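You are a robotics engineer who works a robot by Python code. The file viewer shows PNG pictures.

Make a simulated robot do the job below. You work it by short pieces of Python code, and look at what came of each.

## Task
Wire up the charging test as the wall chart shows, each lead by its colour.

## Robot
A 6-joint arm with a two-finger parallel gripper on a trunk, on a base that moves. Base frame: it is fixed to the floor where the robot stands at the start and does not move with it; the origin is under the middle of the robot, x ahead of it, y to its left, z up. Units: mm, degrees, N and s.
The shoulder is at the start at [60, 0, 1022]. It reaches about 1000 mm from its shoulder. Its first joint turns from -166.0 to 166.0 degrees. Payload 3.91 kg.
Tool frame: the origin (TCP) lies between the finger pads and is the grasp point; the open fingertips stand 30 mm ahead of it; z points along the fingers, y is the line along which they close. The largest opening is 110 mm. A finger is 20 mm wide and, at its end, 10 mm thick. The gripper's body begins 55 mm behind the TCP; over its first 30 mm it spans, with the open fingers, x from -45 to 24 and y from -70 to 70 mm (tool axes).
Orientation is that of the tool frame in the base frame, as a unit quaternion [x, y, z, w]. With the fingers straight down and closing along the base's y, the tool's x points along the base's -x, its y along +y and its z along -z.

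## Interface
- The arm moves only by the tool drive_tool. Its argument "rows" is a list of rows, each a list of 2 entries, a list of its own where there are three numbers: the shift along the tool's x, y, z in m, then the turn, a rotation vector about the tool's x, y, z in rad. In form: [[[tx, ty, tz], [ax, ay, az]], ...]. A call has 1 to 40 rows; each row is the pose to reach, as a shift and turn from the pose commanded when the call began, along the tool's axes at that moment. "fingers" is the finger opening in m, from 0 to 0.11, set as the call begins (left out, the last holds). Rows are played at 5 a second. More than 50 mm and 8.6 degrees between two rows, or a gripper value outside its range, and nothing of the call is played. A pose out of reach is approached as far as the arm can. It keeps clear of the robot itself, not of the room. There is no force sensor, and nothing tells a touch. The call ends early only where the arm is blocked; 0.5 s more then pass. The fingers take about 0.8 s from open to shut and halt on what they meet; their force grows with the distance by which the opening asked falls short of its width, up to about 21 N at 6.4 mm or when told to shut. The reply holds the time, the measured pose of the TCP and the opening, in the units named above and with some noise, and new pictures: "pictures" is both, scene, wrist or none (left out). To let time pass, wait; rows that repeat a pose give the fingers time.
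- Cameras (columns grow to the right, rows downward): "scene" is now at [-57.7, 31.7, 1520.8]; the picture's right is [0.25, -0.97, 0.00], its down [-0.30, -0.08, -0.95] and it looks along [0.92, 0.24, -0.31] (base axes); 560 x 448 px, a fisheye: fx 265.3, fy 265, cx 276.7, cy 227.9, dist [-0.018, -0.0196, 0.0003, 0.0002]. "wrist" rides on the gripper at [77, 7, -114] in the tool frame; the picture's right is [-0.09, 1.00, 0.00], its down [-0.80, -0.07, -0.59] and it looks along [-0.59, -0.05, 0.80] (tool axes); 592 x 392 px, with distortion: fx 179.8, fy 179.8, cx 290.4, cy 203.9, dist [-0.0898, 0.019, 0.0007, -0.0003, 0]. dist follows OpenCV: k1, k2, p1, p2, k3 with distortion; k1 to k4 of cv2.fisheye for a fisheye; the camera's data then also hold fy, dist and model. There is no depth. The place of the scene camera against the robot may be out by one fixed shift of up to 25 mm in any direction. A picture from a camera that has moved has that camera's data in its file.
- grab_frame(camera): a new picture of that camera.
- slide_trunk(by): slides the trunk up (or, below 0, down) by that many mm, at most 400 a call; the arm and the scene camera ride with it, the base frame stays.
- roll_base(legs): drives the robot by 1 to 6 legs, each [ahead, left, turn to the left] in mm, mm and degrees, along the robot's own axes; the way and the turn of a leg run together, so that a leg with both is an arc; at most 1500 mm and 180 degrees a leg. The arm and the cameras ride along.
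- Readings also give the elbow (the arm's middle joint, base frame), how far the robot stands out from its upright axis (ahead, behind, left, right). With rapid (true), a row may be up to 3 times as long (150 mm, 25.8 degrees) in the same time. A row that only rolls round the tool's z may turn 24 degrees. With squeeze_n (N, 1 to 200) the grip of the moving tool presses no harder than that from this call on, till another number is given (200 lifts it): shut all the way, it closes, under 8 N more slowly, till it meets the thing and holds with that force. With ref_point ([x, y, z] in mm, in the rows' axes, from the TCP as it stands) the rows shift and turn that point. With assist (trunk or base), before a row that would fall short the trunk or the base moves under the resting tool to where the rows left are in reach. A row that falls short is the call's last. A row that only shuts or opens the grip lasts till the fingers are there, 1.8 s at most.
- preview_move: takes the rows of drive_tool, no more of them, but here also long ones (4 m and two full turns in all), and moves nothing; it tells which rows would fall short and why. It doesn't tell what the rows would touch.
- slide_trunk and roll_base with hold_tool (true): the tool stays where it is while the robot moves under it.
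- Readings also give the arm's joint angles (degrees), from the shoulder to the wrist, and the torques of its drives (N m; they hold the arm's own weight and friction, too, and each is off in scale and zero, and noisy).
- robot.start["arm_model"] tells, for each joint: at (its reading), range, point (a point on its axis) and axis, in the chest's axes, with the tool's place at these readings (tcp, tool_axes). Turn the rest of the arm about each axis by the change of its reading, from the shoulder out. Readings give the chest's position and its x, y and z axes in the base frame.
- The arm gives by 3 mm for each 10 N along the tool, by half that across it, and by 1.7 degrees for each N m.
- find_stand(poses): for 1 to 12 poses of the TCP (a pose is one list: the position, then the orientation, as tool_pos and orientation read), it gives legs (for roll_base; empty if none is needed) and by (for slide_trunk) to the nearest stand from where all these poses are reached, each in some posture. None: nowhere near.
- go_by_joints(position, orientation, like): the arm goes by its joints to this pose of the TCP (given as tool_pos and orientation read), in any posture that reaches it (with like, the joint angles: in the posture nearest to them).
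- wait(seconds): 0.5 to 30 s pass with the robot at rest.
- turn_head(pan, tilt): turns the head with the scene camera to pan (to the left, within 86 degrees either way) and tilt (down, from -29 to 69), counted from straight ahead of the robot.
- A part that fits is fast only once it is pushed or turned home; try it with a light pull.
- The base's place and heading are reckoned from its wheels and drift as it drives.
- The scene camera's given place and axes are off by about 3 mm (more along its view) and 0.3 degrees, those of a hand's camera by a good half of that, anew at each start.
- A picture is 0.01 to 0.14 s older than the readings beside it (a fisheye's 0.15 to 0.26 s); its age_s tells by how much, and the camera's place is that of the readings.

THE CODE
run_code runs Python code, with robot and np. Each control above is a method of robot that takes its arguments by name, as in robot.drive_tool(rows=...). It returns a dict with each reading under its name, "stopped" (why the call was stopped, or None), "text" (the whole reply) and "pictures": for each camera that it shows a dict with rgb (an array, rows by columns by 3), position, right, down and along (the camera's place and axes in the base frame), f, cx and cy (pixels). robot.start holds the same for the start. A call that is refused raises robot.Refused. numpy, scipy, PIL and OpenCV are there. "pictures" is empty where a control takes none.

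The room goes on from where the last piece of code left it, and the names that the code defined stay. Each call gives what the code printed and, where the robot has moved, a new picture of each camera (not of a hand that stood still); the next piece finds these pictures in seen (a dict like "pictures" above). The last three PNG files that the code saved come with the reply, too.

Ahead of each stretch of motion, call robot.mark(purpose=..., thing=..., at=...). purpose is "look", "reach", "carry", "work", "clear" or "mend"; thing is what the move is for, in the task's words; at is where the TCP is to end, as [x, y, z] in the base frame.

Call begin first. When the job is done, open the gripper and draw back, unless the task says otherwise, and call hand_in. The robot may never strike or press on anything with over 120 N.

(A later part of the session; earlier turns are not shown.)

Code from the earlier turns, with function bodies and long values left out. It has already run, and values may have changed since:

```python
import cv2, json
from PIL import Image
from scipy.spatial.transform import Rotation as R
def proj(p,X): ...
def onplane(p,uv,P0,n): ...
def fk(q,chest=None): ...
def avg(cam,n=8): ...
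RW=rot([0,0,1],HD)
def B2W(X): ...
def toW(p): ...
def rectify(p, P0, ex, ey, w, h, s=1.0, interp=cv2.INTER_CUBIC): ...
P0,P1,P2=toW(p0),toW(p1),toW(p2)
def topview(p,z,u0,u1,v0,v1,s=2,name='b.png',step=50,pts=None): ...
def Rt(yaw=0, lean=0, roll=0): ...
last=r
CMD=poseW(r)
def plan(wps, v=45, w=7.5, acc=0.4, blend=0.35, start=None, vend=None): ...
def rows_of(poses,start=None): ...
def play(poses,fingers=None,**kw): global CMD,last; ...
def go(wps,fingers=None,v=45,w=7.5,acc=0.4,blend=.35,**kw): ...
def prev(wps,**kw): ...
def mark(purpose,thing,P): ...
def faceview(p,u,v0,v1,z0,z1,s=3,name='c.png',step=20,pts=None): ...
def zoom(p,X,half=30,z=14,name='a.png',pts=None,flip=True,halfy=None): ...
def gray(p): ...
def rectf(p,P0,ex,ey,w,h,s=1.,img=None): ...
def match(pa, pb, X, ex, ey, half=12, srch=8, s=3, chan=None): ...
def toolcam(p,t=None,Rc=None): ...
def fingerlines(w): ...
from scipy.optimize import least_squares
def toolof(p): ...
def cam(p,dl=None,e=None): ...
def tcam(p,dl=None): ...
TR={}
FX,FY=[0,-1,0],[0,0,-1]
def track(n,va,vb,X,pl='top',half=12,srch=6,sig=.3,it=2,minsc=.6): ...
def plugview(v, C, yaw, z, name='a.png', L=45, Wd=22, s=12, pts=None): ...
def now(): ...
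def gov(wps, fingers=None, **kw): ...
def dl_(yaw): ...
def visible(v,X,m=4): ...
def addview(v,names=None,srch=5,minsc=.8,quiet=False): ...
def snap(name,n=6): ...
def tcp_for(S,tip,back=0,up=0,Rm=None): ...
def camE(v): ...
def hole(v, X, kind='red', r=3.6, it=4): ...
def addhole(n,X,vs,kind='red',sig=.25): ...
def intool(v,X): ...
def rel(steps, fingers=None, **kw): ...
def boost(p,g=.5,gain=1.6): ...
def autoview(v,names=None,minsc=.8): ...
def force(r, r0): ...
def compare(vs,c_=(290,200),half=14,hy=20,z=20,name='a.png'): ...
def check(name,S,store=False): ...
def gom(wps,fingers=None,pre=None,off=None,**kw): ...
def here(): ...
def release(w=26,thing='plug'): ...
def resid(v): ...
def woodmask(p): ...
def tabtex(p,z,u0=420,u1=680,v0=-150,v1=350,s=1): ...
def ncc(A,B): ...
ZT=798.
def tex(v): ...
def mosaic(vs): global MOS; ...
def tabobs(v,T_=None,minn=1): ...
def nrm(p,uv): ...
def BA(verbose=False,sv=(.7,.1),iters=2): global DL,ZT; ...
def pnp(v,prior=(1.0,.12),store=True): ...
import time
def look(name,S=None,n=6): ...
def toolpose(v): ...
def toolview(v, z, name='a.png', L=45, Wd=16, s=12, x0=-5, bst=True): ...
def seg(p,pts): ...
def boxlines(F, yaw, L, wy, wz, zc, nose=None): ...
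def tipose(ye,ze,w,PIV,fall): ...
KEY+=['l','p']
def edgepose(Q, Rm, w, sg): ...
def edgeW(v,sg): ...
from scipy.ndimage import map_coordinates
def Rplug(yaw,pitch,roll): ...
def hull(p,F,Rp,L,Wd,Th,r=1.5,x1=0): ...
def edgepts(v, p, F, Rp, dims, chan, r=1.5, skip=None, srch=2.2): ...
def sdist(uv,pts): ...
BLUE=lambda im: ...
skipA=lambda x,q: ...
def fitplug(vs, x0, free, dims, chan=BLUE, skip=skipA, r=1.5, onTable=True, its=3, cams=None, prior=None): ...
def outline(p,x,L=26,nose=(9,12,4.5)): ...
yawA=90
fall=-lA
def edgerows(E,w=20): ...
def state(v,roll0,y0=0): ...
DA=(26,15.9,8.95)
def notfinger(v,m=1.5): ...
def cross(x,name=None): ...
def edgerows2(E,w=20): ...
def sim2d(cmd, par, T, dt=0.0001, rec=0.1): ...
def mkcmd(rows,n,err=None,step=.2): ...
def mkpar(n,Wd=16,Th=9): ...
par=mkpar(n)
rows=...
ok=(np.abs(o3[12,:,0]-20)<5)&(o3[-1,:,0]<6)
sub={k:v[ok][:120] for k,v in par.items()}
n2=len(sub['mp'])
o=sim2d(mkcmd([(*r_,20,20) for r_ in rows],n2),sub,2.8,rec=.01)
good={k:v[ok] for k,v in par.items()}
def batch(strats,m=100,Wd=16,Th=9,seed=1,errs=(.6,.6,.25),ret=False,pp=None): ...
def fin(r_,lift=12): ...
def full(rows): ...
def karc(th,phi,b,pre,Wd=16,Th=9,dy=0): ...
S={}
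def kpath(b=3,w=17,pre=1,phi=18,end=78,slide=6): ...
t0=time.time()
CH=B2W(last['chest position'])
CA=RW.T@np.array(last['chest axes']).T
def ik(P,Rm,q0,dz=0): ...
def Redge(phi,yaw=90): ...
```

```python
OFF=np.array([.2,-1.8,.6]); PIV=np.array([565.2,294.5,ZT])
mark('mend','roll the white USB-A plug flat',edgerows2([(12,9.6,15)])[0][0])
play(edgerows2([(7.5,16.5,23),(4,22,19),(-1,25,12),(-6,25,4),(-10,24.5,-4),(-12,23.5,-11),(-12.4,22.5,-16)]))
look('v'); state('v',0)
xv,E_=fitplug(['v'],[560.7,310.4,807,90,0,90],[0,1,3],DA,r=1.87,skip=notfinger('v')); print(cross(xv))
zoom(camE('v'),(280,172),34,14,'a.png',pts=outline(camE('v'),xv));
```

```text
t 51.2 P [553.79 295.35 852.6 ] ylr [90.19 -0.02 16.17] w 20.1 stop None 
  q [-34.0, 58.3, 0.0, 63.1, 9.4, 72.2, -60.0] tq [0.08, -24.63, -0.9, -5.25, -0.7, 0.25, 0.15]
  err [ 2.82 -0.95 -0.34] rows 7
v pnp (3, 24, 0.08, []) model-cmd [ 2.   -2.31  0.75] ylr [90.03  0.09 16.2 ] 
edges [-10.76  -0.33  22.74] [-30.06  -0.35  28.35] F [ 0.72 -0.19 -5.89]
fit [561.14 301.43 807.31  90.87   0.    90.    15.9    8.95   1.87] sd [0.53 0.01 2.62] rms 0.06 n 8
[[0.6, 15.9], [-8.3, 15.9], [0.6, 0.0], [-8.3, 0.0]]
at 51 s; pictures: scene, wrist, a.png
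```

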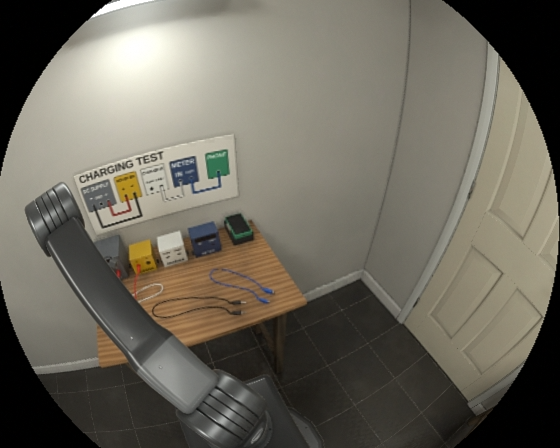

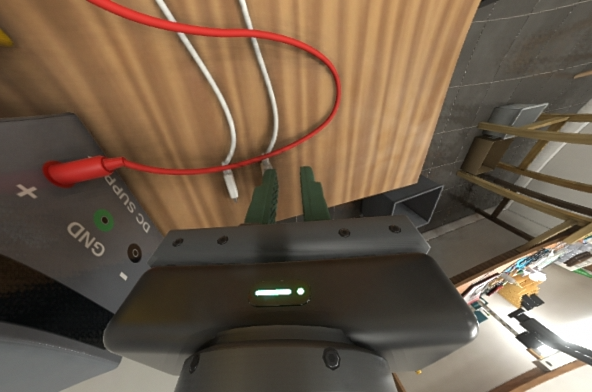

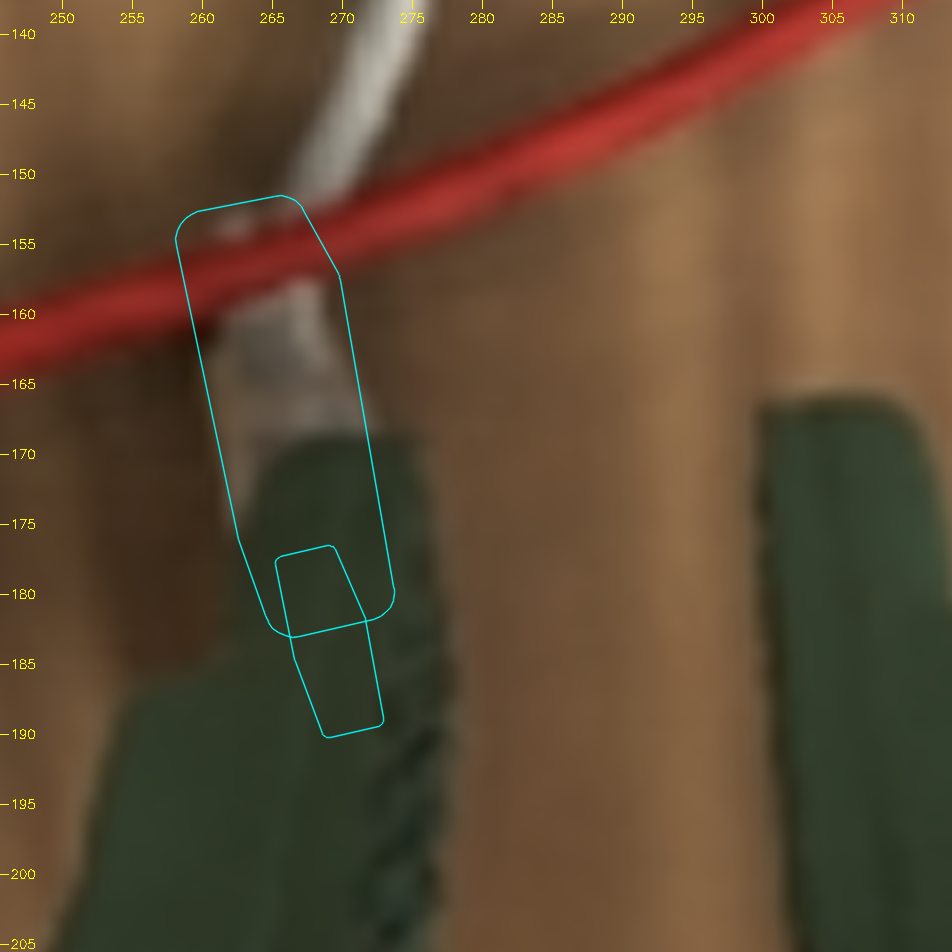

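```python
PIV=np.array([565.4,294.5,ZT])
def edgerows3(E,w): return [(edgepose(PIV+y*fall+[0,0,z],Rt(yawA,0,-r_),w,-1)-np.array([1.1-.05*r_,-2.1,1.0]),Rt(yawA,0,-r_)) for y,z,r_ in E]
play(edgerows3([(-12.4,22.3,-16),(-12.4,21.5,-16),(-12.4,19.5,-16),(-12.4,17.6,-16),(-10.2,17.8,-16),(-7.6,17.7,-16),(-5.4,17.9,-13),(-3.2,17.9,-9)],17),fingers=17)
look('w'); state('w',0)
zoom(boost(camE('w'),.6,1.3),(278,172),30,16,'a.png',pts=outline(camE('w'),[565.3,310.4,ZT+9.2,90,0,120,15.9,8.95,1.87]));
```

```text
t 53.0 P [557.25 296.42 849.8 ] ylr [90.18  0.15  9.07] w 16.4 stop None 
  q [-35.0, 56.7, 0.0, 67.2, 5.9, 63.8, -58.0] tq [-0.23, -21.06, -0.83, -4.36, -0.4, 0.04, 0.13]
  err [ 0.6  -0.18  2.53] rows 8
w pnp (2, 26, 0.08, []) model-cmd [ 1.01 -2.54  3.04] ylr [90.06  0.15  9.27] 
edges [-4.35 -0.36 19.98] [-20.53  -0.38  22.62] F [ 1.27 -0.93 -0.45]
at 53 s; pictures: scene, wrist, a.png
```

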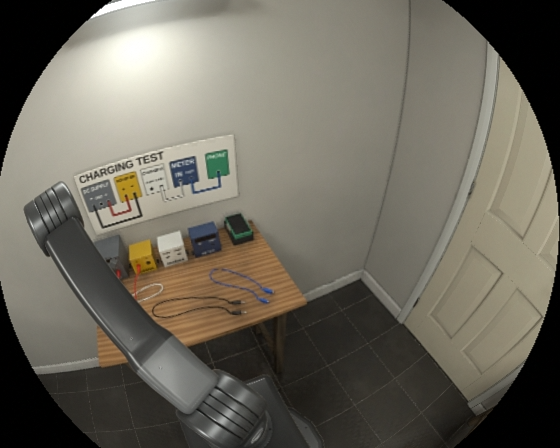

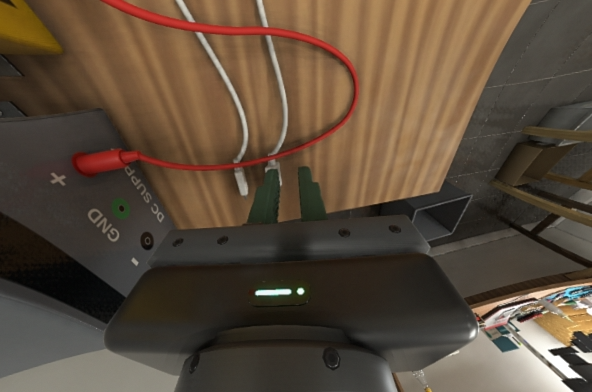

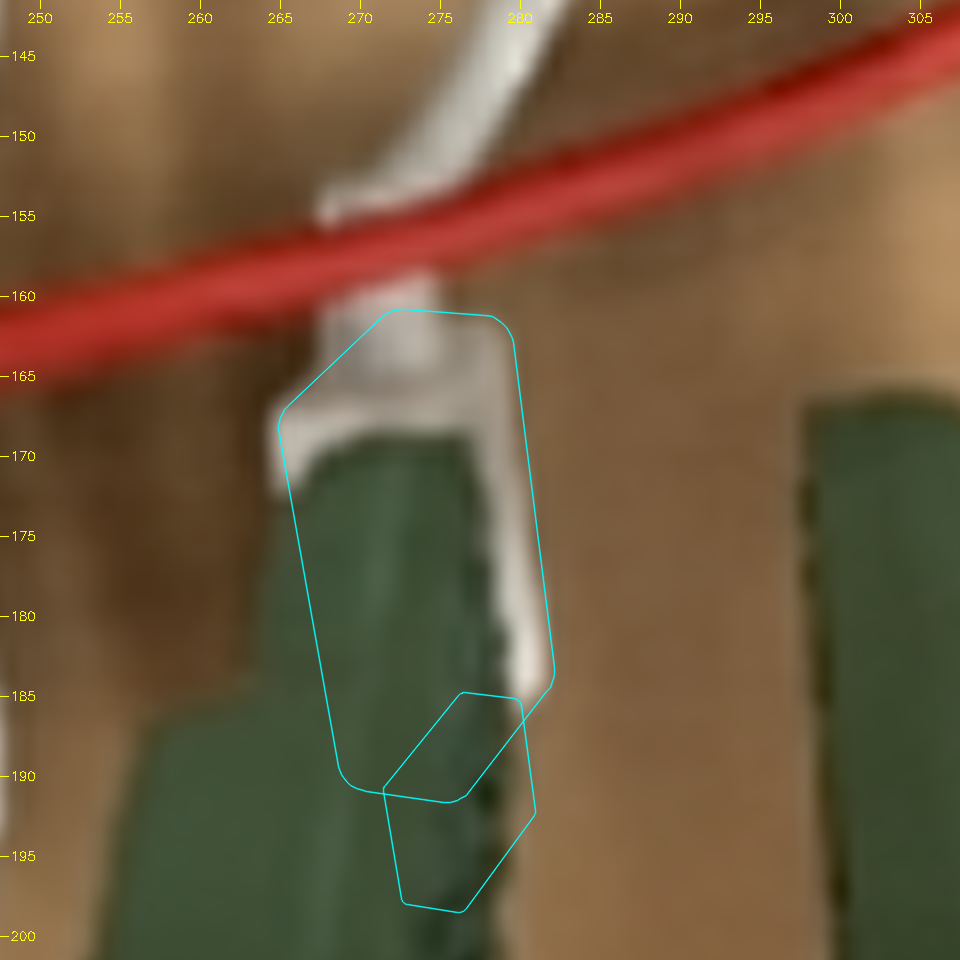

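```python
play(edgerows3([(-1.4,18.4,-5.5),(.7,18.1,-2),(2.8,17.4,1.5),(4.8,16.3,5),(6.9,14.9,8),(8.6,13.4,11),(10.2,11.7,13),(11.6,10.2,14)],17))
look('x'); state('x',0)
xx,E_=fitplug(['x'],[573,310.4,ZT+5,90,0,178],[0,1,3,5],DA,r=1.87,skip=notfinger('x')); print(cross(xx))
zoom(boost(camE('x'),.6,1.3),(285,172),30,16,'a.png',pts=outline(camE('x'),xx));
```

```text
t 55.0 P [561.8  293.79 835.4 ] ylr [ 90.02  -0.06 -13.73] w 16.7 stop None 
  q [-39.6, 52.7, 0.0, 84.6, -16.1, 32.9, -37.5] tq [-0.28, -21.08, -0.96, -4.25, -0.7, -0.28, 0.12]
  err [ 1.   -2.81 -0.14] rows 8
x pnp (3, 20, 0.1, []) model-cmd [-0.05 -2.17  0.6 ] ylr [ 89.94   0.11 -13.69] 
edges [11.04  0.06  9.82] [-5.18  0.09  5.87] F [ 0.2  -1.16  0.61]
fit [571.87 310.44 803.96  86.24   0.   178.82  15.9    8.95   1.87] sd [0.16 0.23 0.71 2.83] rms 0.12 n 35
[[13.6, 0.3], [13.4, 9.2], [-2.3, -0.0], [-2.5, 8.9]]
at 55 s; pictures: scene, wrist, a.png
```

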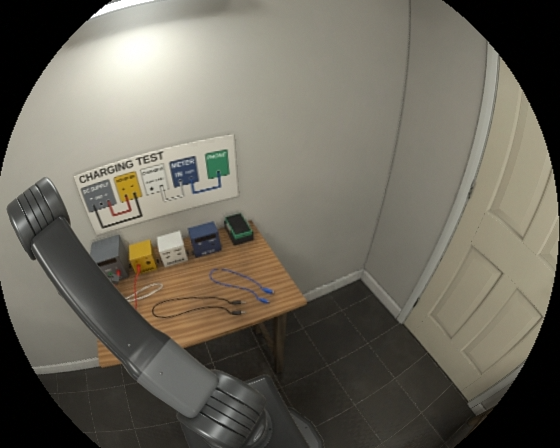

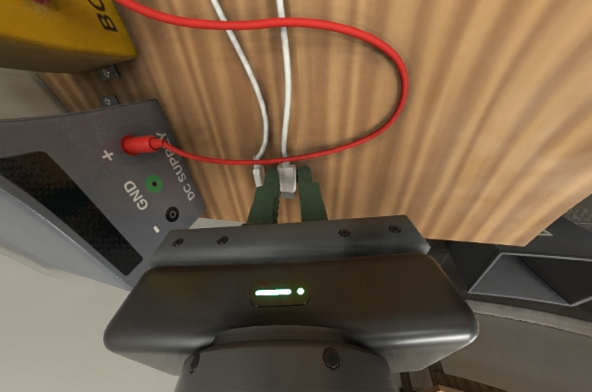

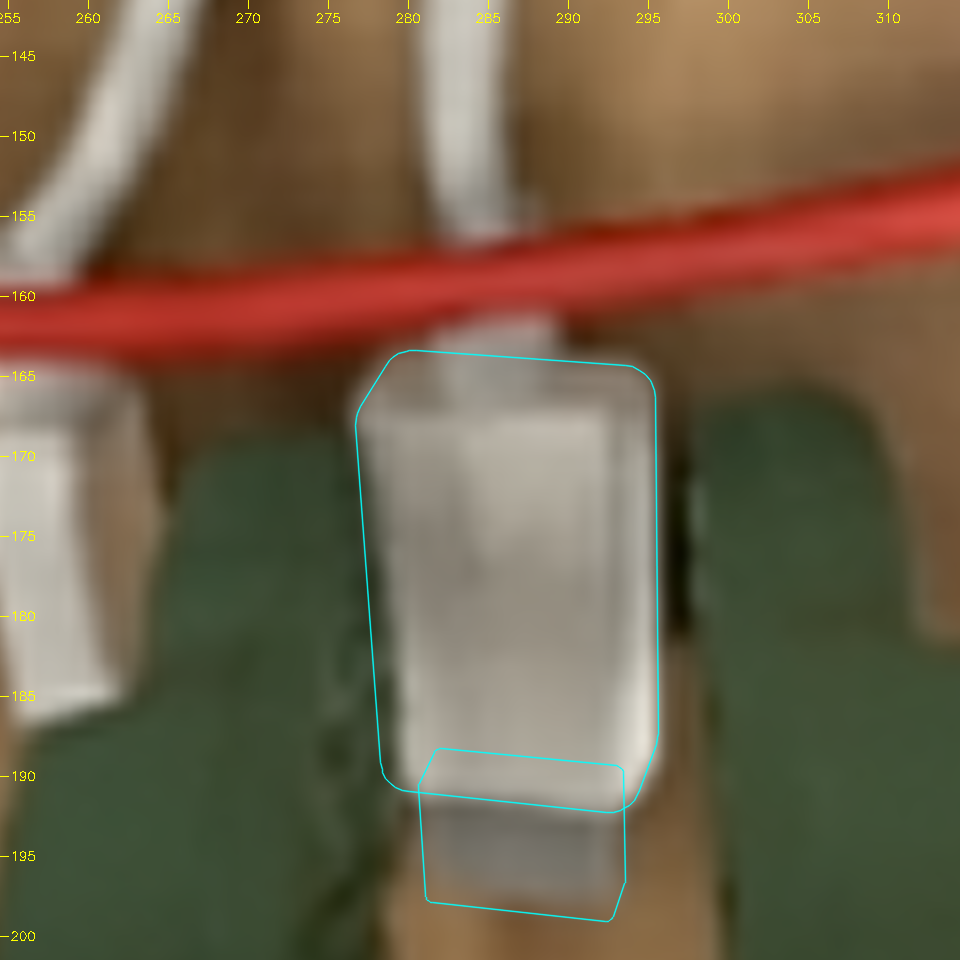

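```python
play(edgerows3([(11.8,12.0,14),(14,12.3,14),(16.2,12.3,14)],17))
look('y'); state('y',0)
xx,E_=fitplug(['y'],[574,310.4,ZT+5,87,0,172],[0,1,3,5],DA,r=1.87,skip=notfinger('y')); print(cross(xx))
zoom(boost(camE('y'),.6,1.3),(285,172),30,16,'a.png',pts=outline(camE('y'),xx));
```

```text
t 55.9 P [566.18 295.78 838.2 ] ylr [ 90.04   0.07 -13.5 ] w 16.7 stop None 
  q [-39.2, 52.8, 0.0, 83.8, -15.5, 33.6, -38.4] tq [0.14, -21.98, -0.88, -4.53, -0.82, -0.03, 0.13]
  err [ 0.78 -0.82  0.56] rows 3
y pnp (3, 20, 0.11, []) model-cmd [ 0.34 -2.43  0.38] ylr [ 89.98   0.19 -13.63] 
edges [15.81 -0.02 11.7 ] [-0.41 -0.    7.76] F [ 0.87  0.17 -1.88]
fit [574.62 311.03 807.11  80.61   0.   140.45  15.9    8.95   1.87] sd [0.28 0.13 1.07 2.4 ] rms 0.22 n 25
[[15.8, 9.4], [10.2, 16.3], [3.7, -0.8], [-1.9, 6.1]]
at 56 s; pictures: scene, wrist, a.png
```

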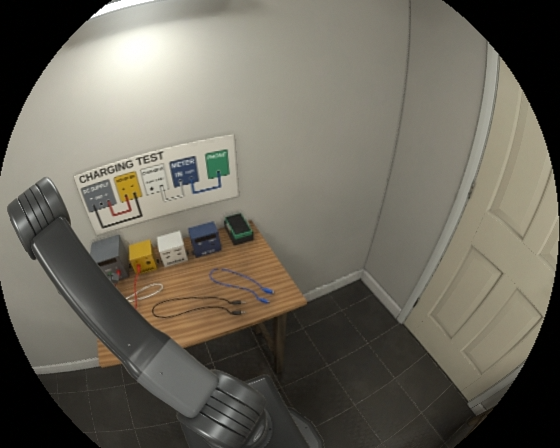

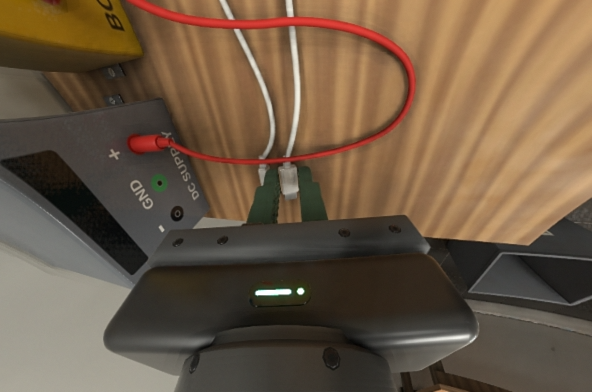

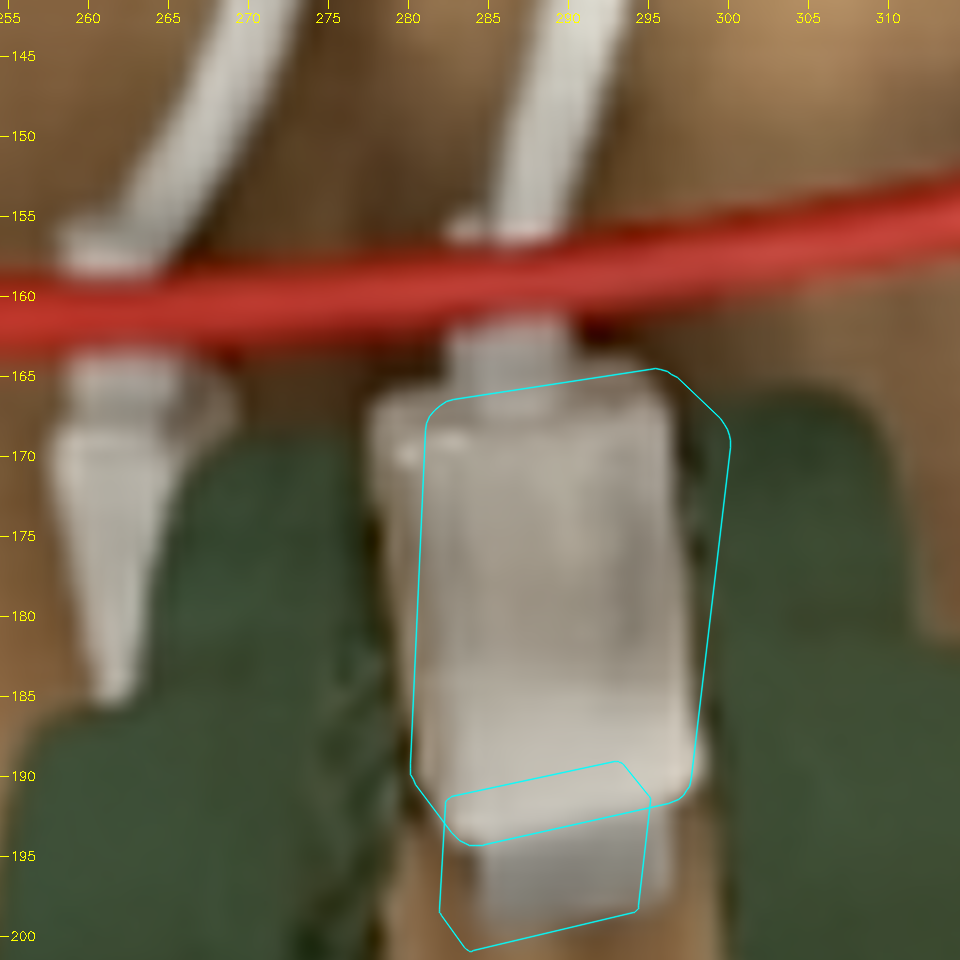

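```python
for r_0 in (140,150):
    xx,E_=fitplug(['y'],[573,310.6,ZT+5,90.5,0,r_0],[0,1,3,5],DA,r=1.87,skip=lambda x,q:False,its=4); print(cross(xx))
zoom(boost(camE('y'),.6,1.3),(288,178),22,22,'a.png',pts=outline(camE('y'),xx)+list(E_['y']));
```

```text
fit [574.   311.31 806.53  90.74   0.   149.97  15.9    8.95   1.87] sd [0.12 0.12 0.42 1.57] rms 0.28 n 81
[[17.9, 7.3], [13.4, 15.0], [4.1, -0.7], [-0.3, 7.1]]
fit [574.   311.31 806.53  90.75   0.   150.02  15.9    8.95   1.87] sd [0.12 0.12 0.42 1.56] rms 0.28 n 81
[[17.9, 7.3], [13.4, 15.0], [4.1, -0.7], [-0.3, 7.1]]
at 56 s; pictures: a.png
```

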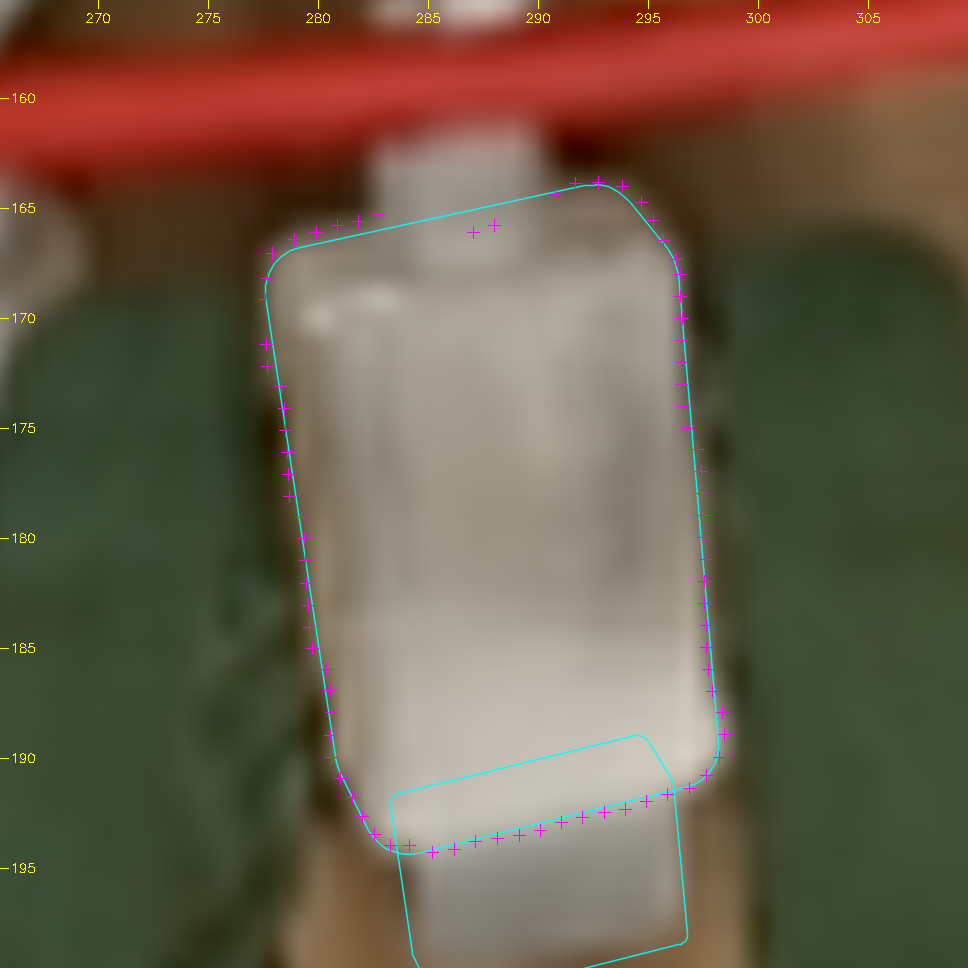

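```python
play(edgerows3([(16.3,11,13),(16.5,9.6,11.5)],17))
mark('mend','take the white USB-A plug across its width',edgerows3([(16.5,3,0)],16)[0][0])
play([CMD],fingers=0,squeeze_n=5)
look('z'); state('z',0)
xx,E_=fitplug(['z'],[574,311,ZT+5,90.5,0,160],[0,1,3,5],DA,r=1.87,skip=lambda x,q:False,its=4); print(cross(xx))
zoom(boost(camE('z'),.6,1.3),(288,178),22,20,'a.png',pts=outline(camE('z'),xx));
```

```text
t 56.6 P [567.9  294.97 835.9 ] ylr [ 90.08   0.12 -11.52] w 17.0 stop None 
  q [-38.8, 53.5, 0.0, 81.8, -12.3, 36.1, -41.7] tq [0.1, -22.65, -0.91, -4.66, -0.68, -0.02, 0.05]
  err [ 1.13 -1.63  0.29] rows 2
t 57.2 P [567.26 295.77 834.3 ] ylr [ 90.06  -0.04 -11.49] w 16.3 stop None 
  q [-38.9, 53.5, 0.0, 81.8, -12.3, 36.3, -41.6] tq [0.04, -22.23, -0.97, -4.57, -0.71, -0.1, 0.09]
  err [ 0.49 -0.83 -1.31] rows 1
z pnp (3, 20, 0.1, []) model-cmd [-0.36 -1.74 -0.48] ylr [ 89.97   0.04 -11.5 ] 
edges [15.15  0.44  8.06] [-0.82  0.45  4.82] F [ 0.94 -0.26 -1.79]
fit [572.58 311.91 805.75  90.1    0.   160.18  15.9    8.95   1.87] sd [0.11 0.09 0.43 1.12] rms 0.24 n 83
[[16.2, 4.9], [13.2, 13.3], [1.2, -0.5], [-1.8, 7.9]]
at 57 s; pictures: scene, wrist, a.png
```

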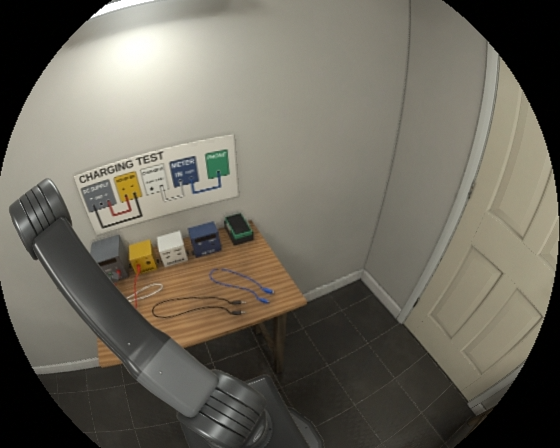

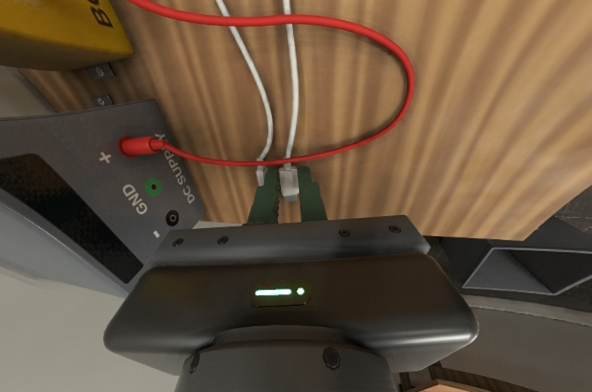

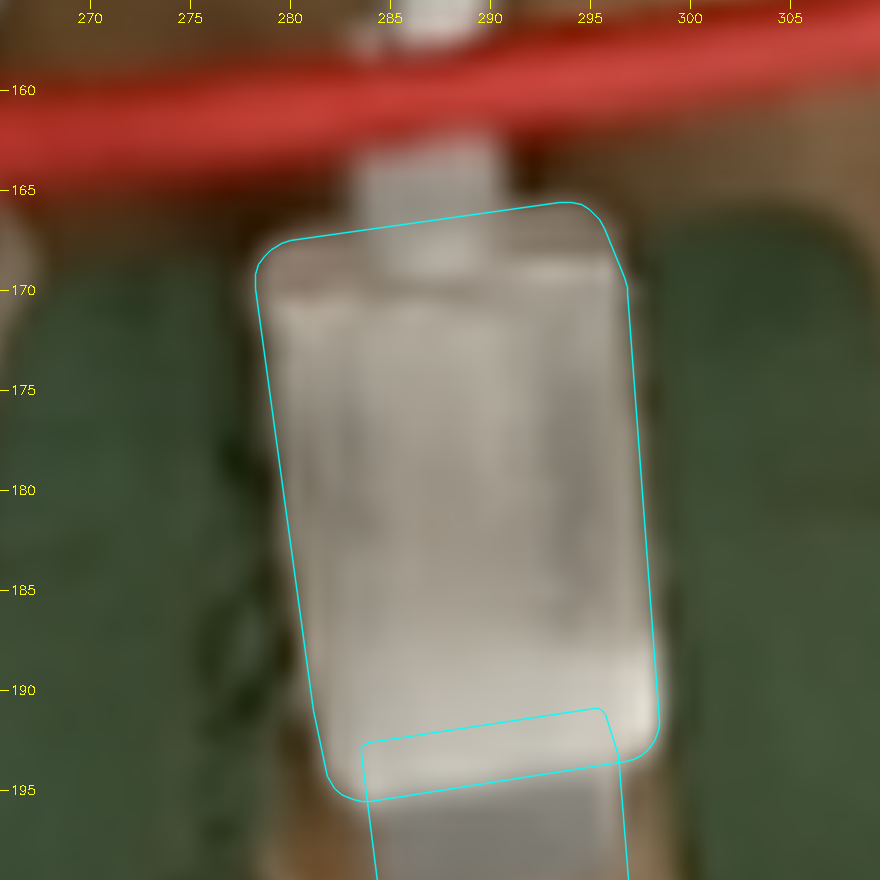

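```python
play(edgerows3([(16.3,7,8.5),(16.3,4.6,5),(16.3,2.4,2),(16.3,1.0,0)],16))
look('A1'); state('A1',0)
xx,E_=fitplug(['A1'],[573,311.8,ZT+5,90,0,179],[0,1,3,5],DA,r=1.87,skip=lambda x,q:False,its=4); print(cross(xx))
zoom(boost(camE('A1'),.6,1.3),(288,181),24,20,'a.png',pts=outline(camE('A1'),xx));
```

```text
t 58.3 P [574.31 295.58 830.8 ] ylr [89.97  0.1   0.06] w 16.0 stop None 
  q [-36.0, 56.8, 0.0, 71.4, 0.2, 51.8, -54.0] tq [1.08, -21.67, -0.82, -4.22, -0.71, -0.04, 0.07]
  err [ 2.01 -1.02  1.44] rows 4
A1 pnp (2, 23, 0.11, []) model-cmd [ 0.69 -2.15  2.59] ylr [89.99  0.13  0.16] 
edges [15.88  0.06  2.6 ] [-0.12  0.06  2.65] F [ 0.1   0.62 -0.44]
fit [572.96 311.19 803.85  90.71   0.   179.94  15.9    8.95   1.87] sd [0.1  0.1  0.39 1.25] rms 0.15 n 82
[[15.7, 0.0], [15.7, 9.0], [-0.2, -0.0], [-0.2, 8.9]]
at 58 s; pictures: scene, wrist, a.png
```

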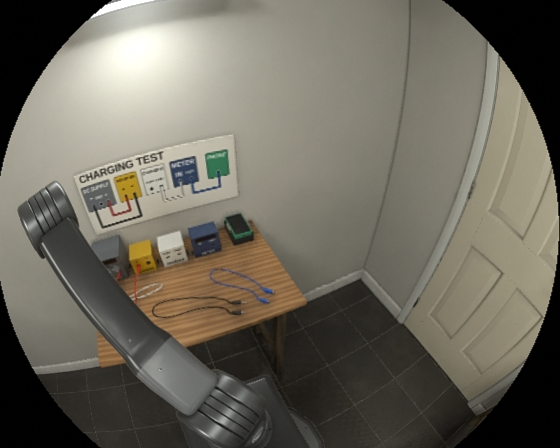

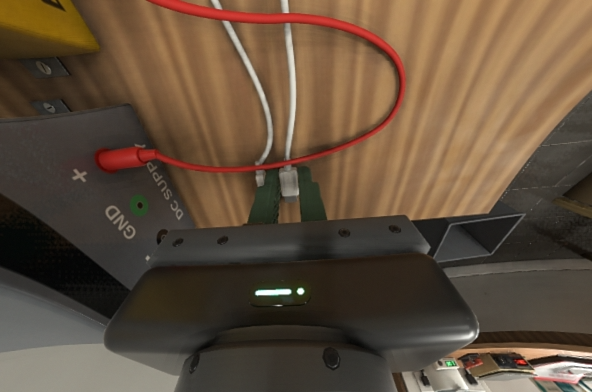

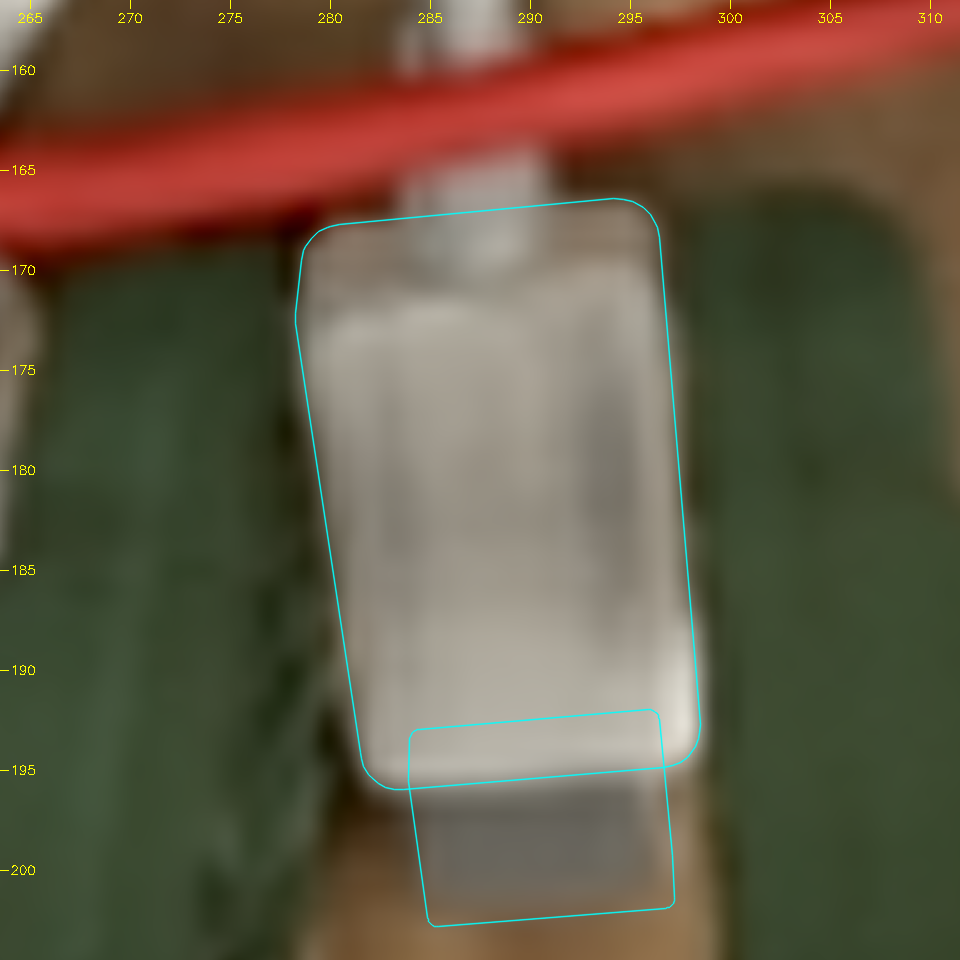

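```python
FT=intool('A1',xx[:3]); print('front in tool',FT)
play([CMD],fingers=0,squeeze_n=200)
look('A2'); xx,E_=fitplug(['A2'],xx[:6],[0,1,3,5],DA,r=1.87,skip=lambda x,q:False); FT=intool('A2',xx[:3]); print('front in tool',FT)
OFF=np.array([0,-1.2,.3]); ZG=ZT+4.5+FT[2]
mark('carry','white lead to charger FAST',[673,3,872])
wp=[([568,297,ZG+8],Rt(90)),([470,305,ZG+14],Rt(92)),([405,255,ZG+35],Rt(85)),([405,160,ZG+70],Rt(58))]
prev(wp,v=30); gom(wp,v=30)
look('A3')
P3=toW(avg('scene',4)); topview(P3,790,300,760,-380,380,1.7,'b.png'); topview(camE('A3'),803,330,700,-100,370,2.6,'a.png',step=20);
```

```text
front in tool [-16.63   0.02  28.18]
t 59.0 P [574.14 295.43 830.7 ] ylr [90.13  0.16 -0.03] w 15.0 stop None 
  q [-36.0, 56.7, 0.0, 71.5, 0.3, 51.6, -54.2] tq [0.63, -21.65, -0.66, -3.12, -0.56, 0.42, 0.07]
  err [ 1.84 -1.17  1.34] rows 1
A2 pnp (2, 23, 0.09, []) model-cmd [ 0.64 -2.54  2.42] ylr [90.04  0.26  0.11] 
fit [573.27 310.94 803.84  89.8    0.   180.    15.9    8.95   1.87] sd [0.21 0.12 0.63 1.71] rms 0.33 n 81
front in tool [-16.62  -0.39  28.09]
every row is in reach
t 62.1 P [407.4 159.  900.9] ylr [57.88 -0.03  0.32] w 14.9 stop None 
  q [-34.0, 31.3, 0.0, 109.0, 0.5, 39.9, -24.2] tq [-0.28, -14.15, -0.98, -3.81, -0.72, 0.07, 0.13]
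  err [ 2.4  -2.2  -0.75] rows 13
A3 pnp (4, 31, 0.09, []) model-cmd [ 0.63 -4.36  0.19] ylr [57.94  0.06  0.36]
at 62 s; pictures: scene, wrist, b.png, a.png
```

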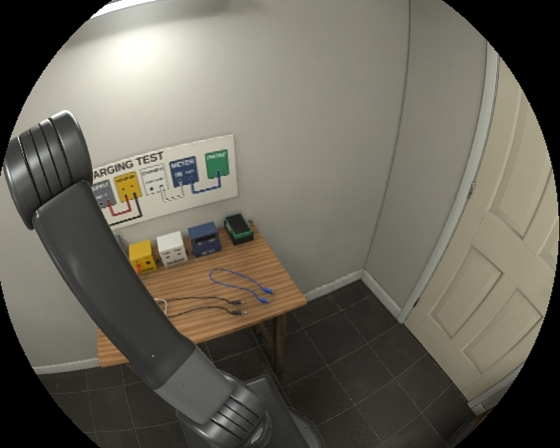

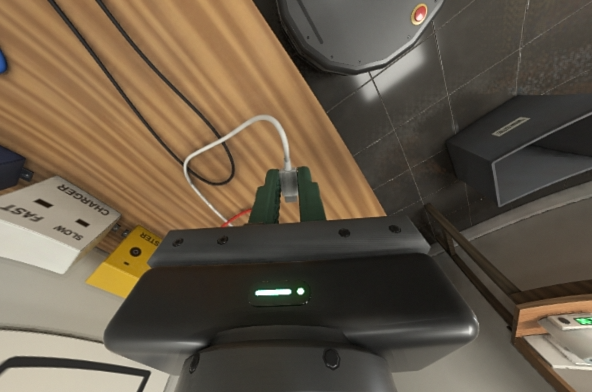

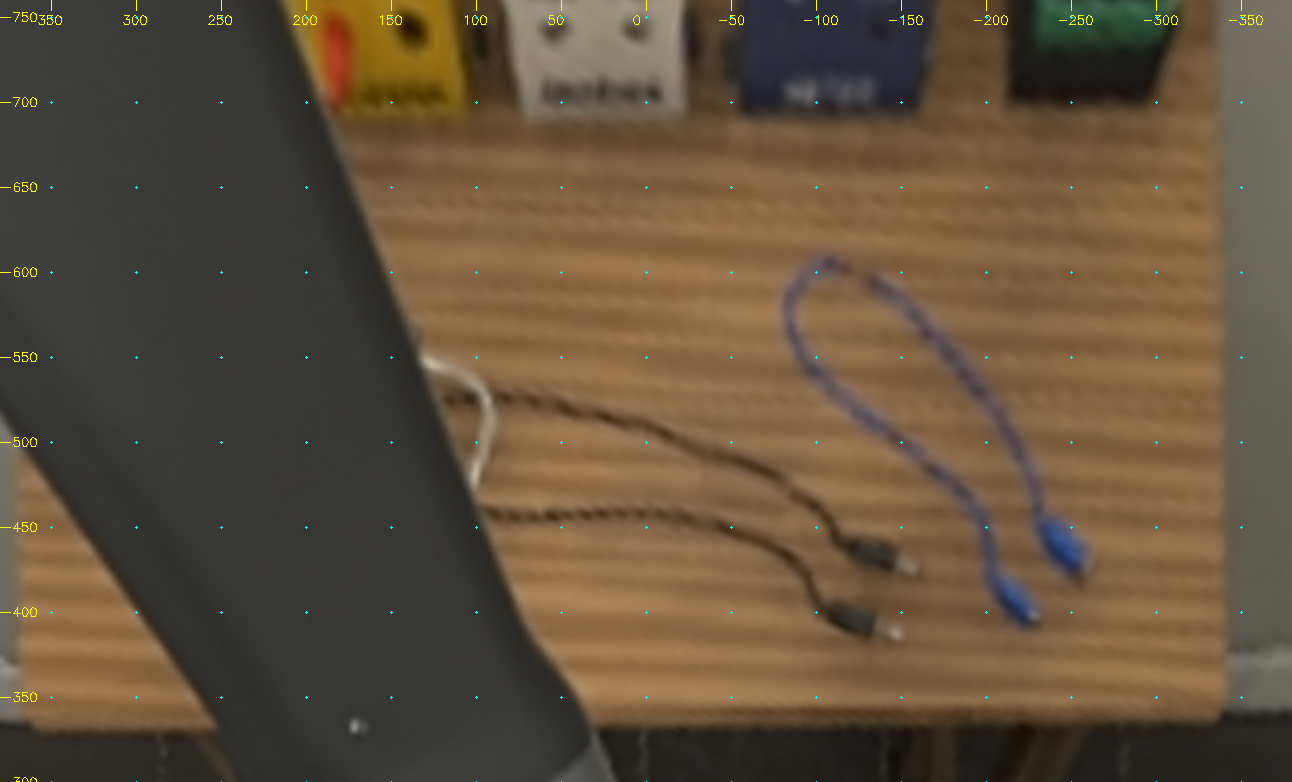

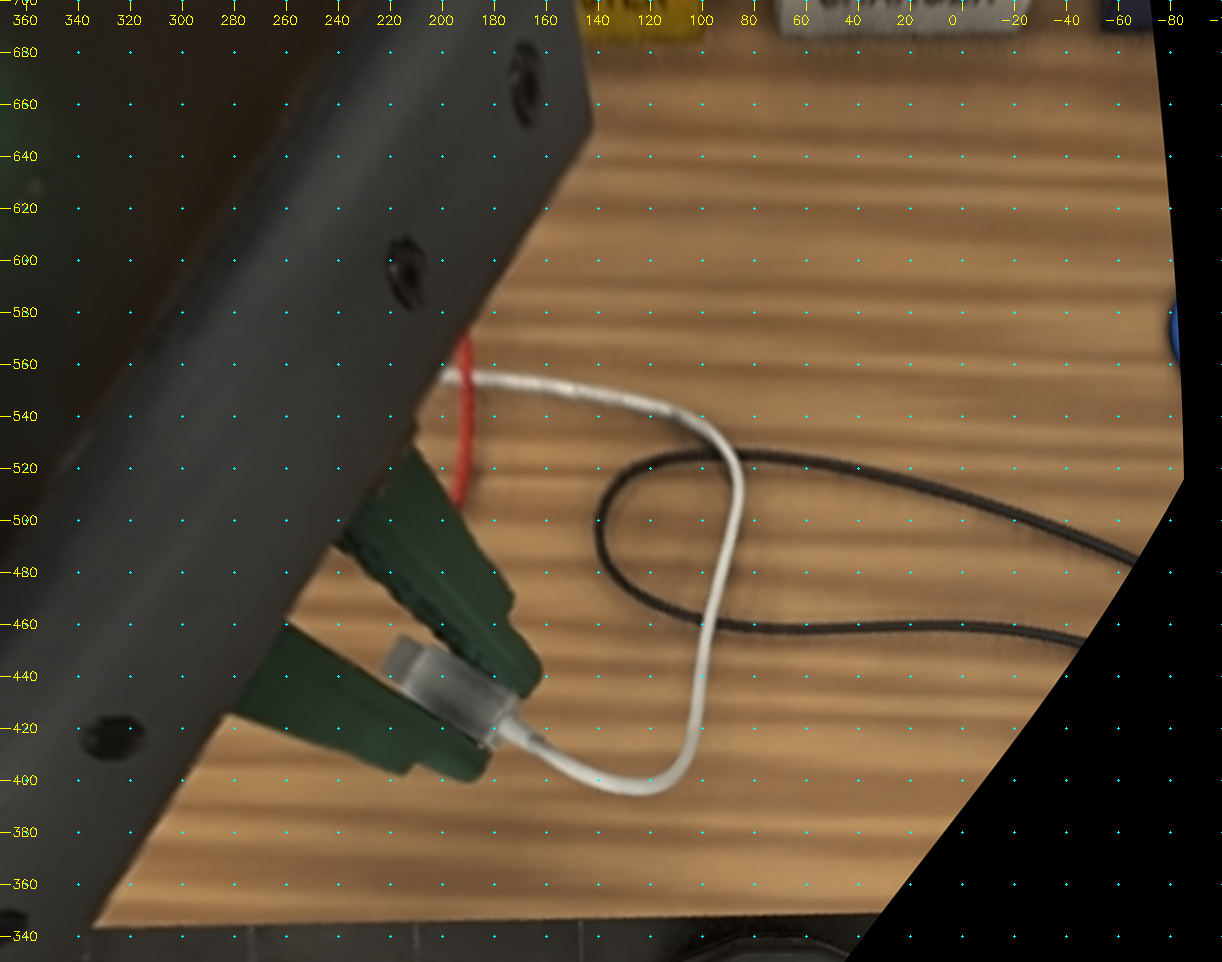

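```python
def slot(v,X,hw=6.5,hh=2.6,it=4):
    p=cam(v); X=np.array(X,float); s_=5;H=12
    for _ in range(it):
        A=rectf(p,X-H*np.array(FX)-H*np.array(FY),FX,FY,2*H+.21,2*H+.21,s_).mean(2)
        gx,gy=np.meshgrid(np.arange(A.shape[1])/s_-H,np.arange(A.shape[0])/s_-H); m=(abs(gx)<hw+3.5)&(abs(gy)<hh+3.5)
        hi=np.median(A[m&((abs(gx)>hw+1.5)|(abs(gy)>hh+2))]); lo=A[m].min(); w=np.clip(lo+.7*(hi-lo)-A,0,.5*(hi-lo))*m
        X=X+np.array(FX)*(w*gx).sum()/w.sum()+np.array(FY)*(w*gy).sum()/w.sum()
    return proj(p,X)
def addslot(n,X,vs,hw=6.5,hh=2.6,sig=.25):
    t=TR.setdefault(n,dict(X=np.array(X,float),obs={},pl='face',half=8,sig=sig,ref=vs[0],slot=(hw,hh)))
    for v in vs: t['obs'][v]=slot(v,X,hw,hh)
def autoview(v,names=None,minsc=.8):
    for n,t in TR.items():
        if t.get('dead') or (names and n not in names): continue
        if 'hole' in t:
            if v not in t['obs'] and visible(v,t['X'],5): t['obs'][v]=hole(v,t['X'],t['hole'])
        elif 'slot' in t:
            if v not in t['obs'] and visible(v,t['X'],7): t['obs'][v]=slot(v,t['X'],*t['slot'])
        else: addview(v,[n],minsc=minsc,quiet=True)
del TR['fast'],TR['slow']
addslot('FAST',[689.6,3,844],['a','d','e','l','A3']); addslot('SLOW',[688.8,45.5,844],['a','b','d','e','l','A3'])
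track('tFAST','l','A3',[689.6,3,863],'face',half=9); track('GER','l','A3',[689.6,3,813],'face',half=9); addview('d',['tFAST','GER']); addview('e',['tFAST','GER'])
KEY+=['A3']
BA(['S','B','boostm','FAST','t','GER','CHA']); ZS=ZT+45; print(ZS)
ims=[faceview(camE(v),689.3,-160,70,800,890,6,None,step=10,pts=[TR['FAST']['X'],TR['SLOW']['X']]) for v in ('l','A3')]
Image.fromarray(np.vstack(ims)).save('a.png')
```

```text
tFAST 0.96 [690.5    1.76 860.37] [array([ 0.5, -0.6]), array([-1.1,  0.2])]
GER 0.85 [690.41   2.02 809.91] [array([ 0.5, -0.4]), array([-0.8,  0.1])]
   tFAST 0.91 [-0.44 -0.37]
   GER 0.91 [-0.42 -0.19]
   tFAST 0.94 [-1.51 -0.24]
   GER 0.86 [-0.88 -0.39]
DL [-0.67  1.46 -0.36 -0.07  0.05 -0.07] ZT 799.14 sd [0.35 0.27 0.66 0.06 0.07 0.12 0.97] cost 33.8 n 776 table rms [0.03 0.3 ]
  BOO [686.79 161.52 813.47] sd [0.66 0.44 1.  ] 0.1
  CHA [688.46  46.76 811.24] sd [0.68 0.64 1.  ] 0.1
  boostm [687.48 124.44 844.65] sd [0.64 0.46 0.91] 0.0
  S+ [685.86 248.24 843.47] sd [0.94 0.49 1.2 ] 0.1
  SG [685.07 284.66 843.67] sd [0.82 0.58 1.03] 0.1
  B+ [686.59 164.11 844.19] sd [0.64 0.43 0.9 ] 0.4
  S- [684.19 320.6  844.04] sd [1.37 1.   1.65] 0.1
  tSLOW [688.62  46.9  862.55] sd [0.66 0.62 0.88] 0.1
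  FAST [688.95   1.82 844.31] sd [0.7  0.74 0.91] 0.1
  SLOW [688.21  45.92 844.4 ] sd [0.66 0.62 0.91] 0.0
  tFAST [689.31   1.42 860.64] sd [0.7  0.74 0.88] 0.0
  GER [689.24   1.65 810.25] sd [0.72 0.78 1.01] 0.1
844.1375771262985
at 62 s; pictures: a.png
```

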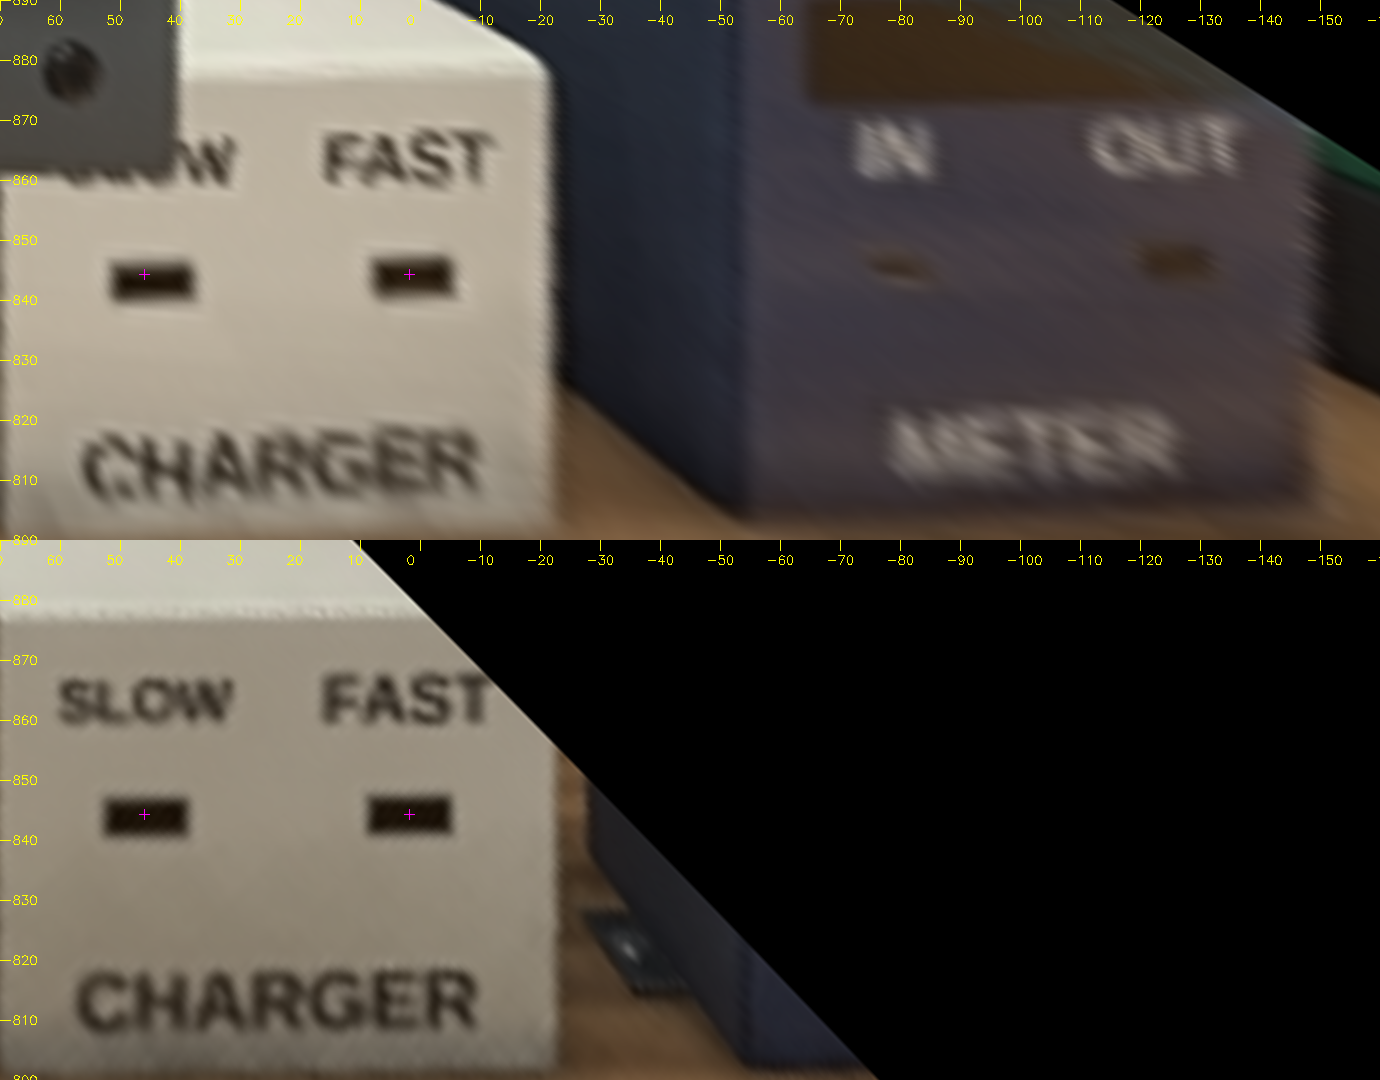

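```python
P3=toW(avg('scene',10))
ims=[rectify(p,[800,130,1165],[0,-1,0],[0,0,-1],280,120,5,cv2.INTER_LANCZOS4) for p in (P2,P3)]
Image.fromarray(np.vstack(ims)).save('a.png')
# the box's own lettering as templates
G=rectf(camE('A3'),[689,64,870],FX,FY,80,14,6).mean(2); G=np.clip((np.percentile(G,80)-G),0,None)
tS=G[12:72,int(3.5*6):int(33.3*6)]; tF=G[9:69,int(47*6):int(76.3*6)]
def score(p,tpl,v0):
    g=np.asarray(p['rgb']).astype(float).mean(2); best=(-1,)
    c_=proj(p,[800,v0,1094]); xs,ys=np.meshgrid(np.arange(int(c_[0])-7,int(c_[0])+8),np.arange(int(c_[1])-5,int(c_[1])+6)); uv=np.c_[xs.ravel(),ys.ravel()]
    X=onplane(p,uv,[800,0,0],[1,0,0]); k=(abs(X[:,1]-v0)<18)&(abs(X[:,2]-1094)<11); X=X[k]; val=-g[uv[k,1],uv[k,0]]
    for sg in (5,7):
        T_=cv2.GaussianBlur(np.pad(tpl,60),(0,0),sg)
        for wd in (30,32,34,36):
            sc=tpl.shape[1]/wd
            for dv in np.arange(-4,4.1,.5):
                for dz in np.arange(-3,3.1,.5):
                    t_=map_coordinates(T_,[T_.shape[0]/2-(X[:,2]-1094-dz)*sc,T_.shape[1]/2-(X[:,1]-v0-dv)*sc],order=1); cc=np.corrcoef(t_,val)[0,1]
                    if cc>best[0]: best=(round(cc,3),sg,wd,dv,dz)
    return best
for p in (P2,P3):
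    for v0,nm in ((43,'left'),(6,'right')): print(nm,'SLOW',score(p,tS,v0),'FAST',score(p,tF,v0))
```

```text
left SLOW (np.float64(0.944), 7, 32, np.float64(0.0), np.float64(0.0)) FAST (np.float64(0.846), 7, 34, np.float64(-4.0), np.float64(-0.5))
right SLOW (np.float64(0.888), 7, 30, np.float64(1.5), np.float64(0.0)) FAST (np.float64(0.867), 7, 32, np.float64(-1.0), np.float64(0.0))
left SLOW (np.float64(0.941), 7, 30, np.float64(-2.0), np.float64(-0.5)) FAST (np.float64(0.871), 7, 30, np.float64(-4.0), np.float64(-0.5))
right SLOW (np.float64(0.873), 7, 30, np.float64(1.0), np.float64(-0.5)) FAST (np.float64(0.86), 7, 32, np.float64(-2.5), np.float64(0.0))
at 62 s; pictures: a.png
```

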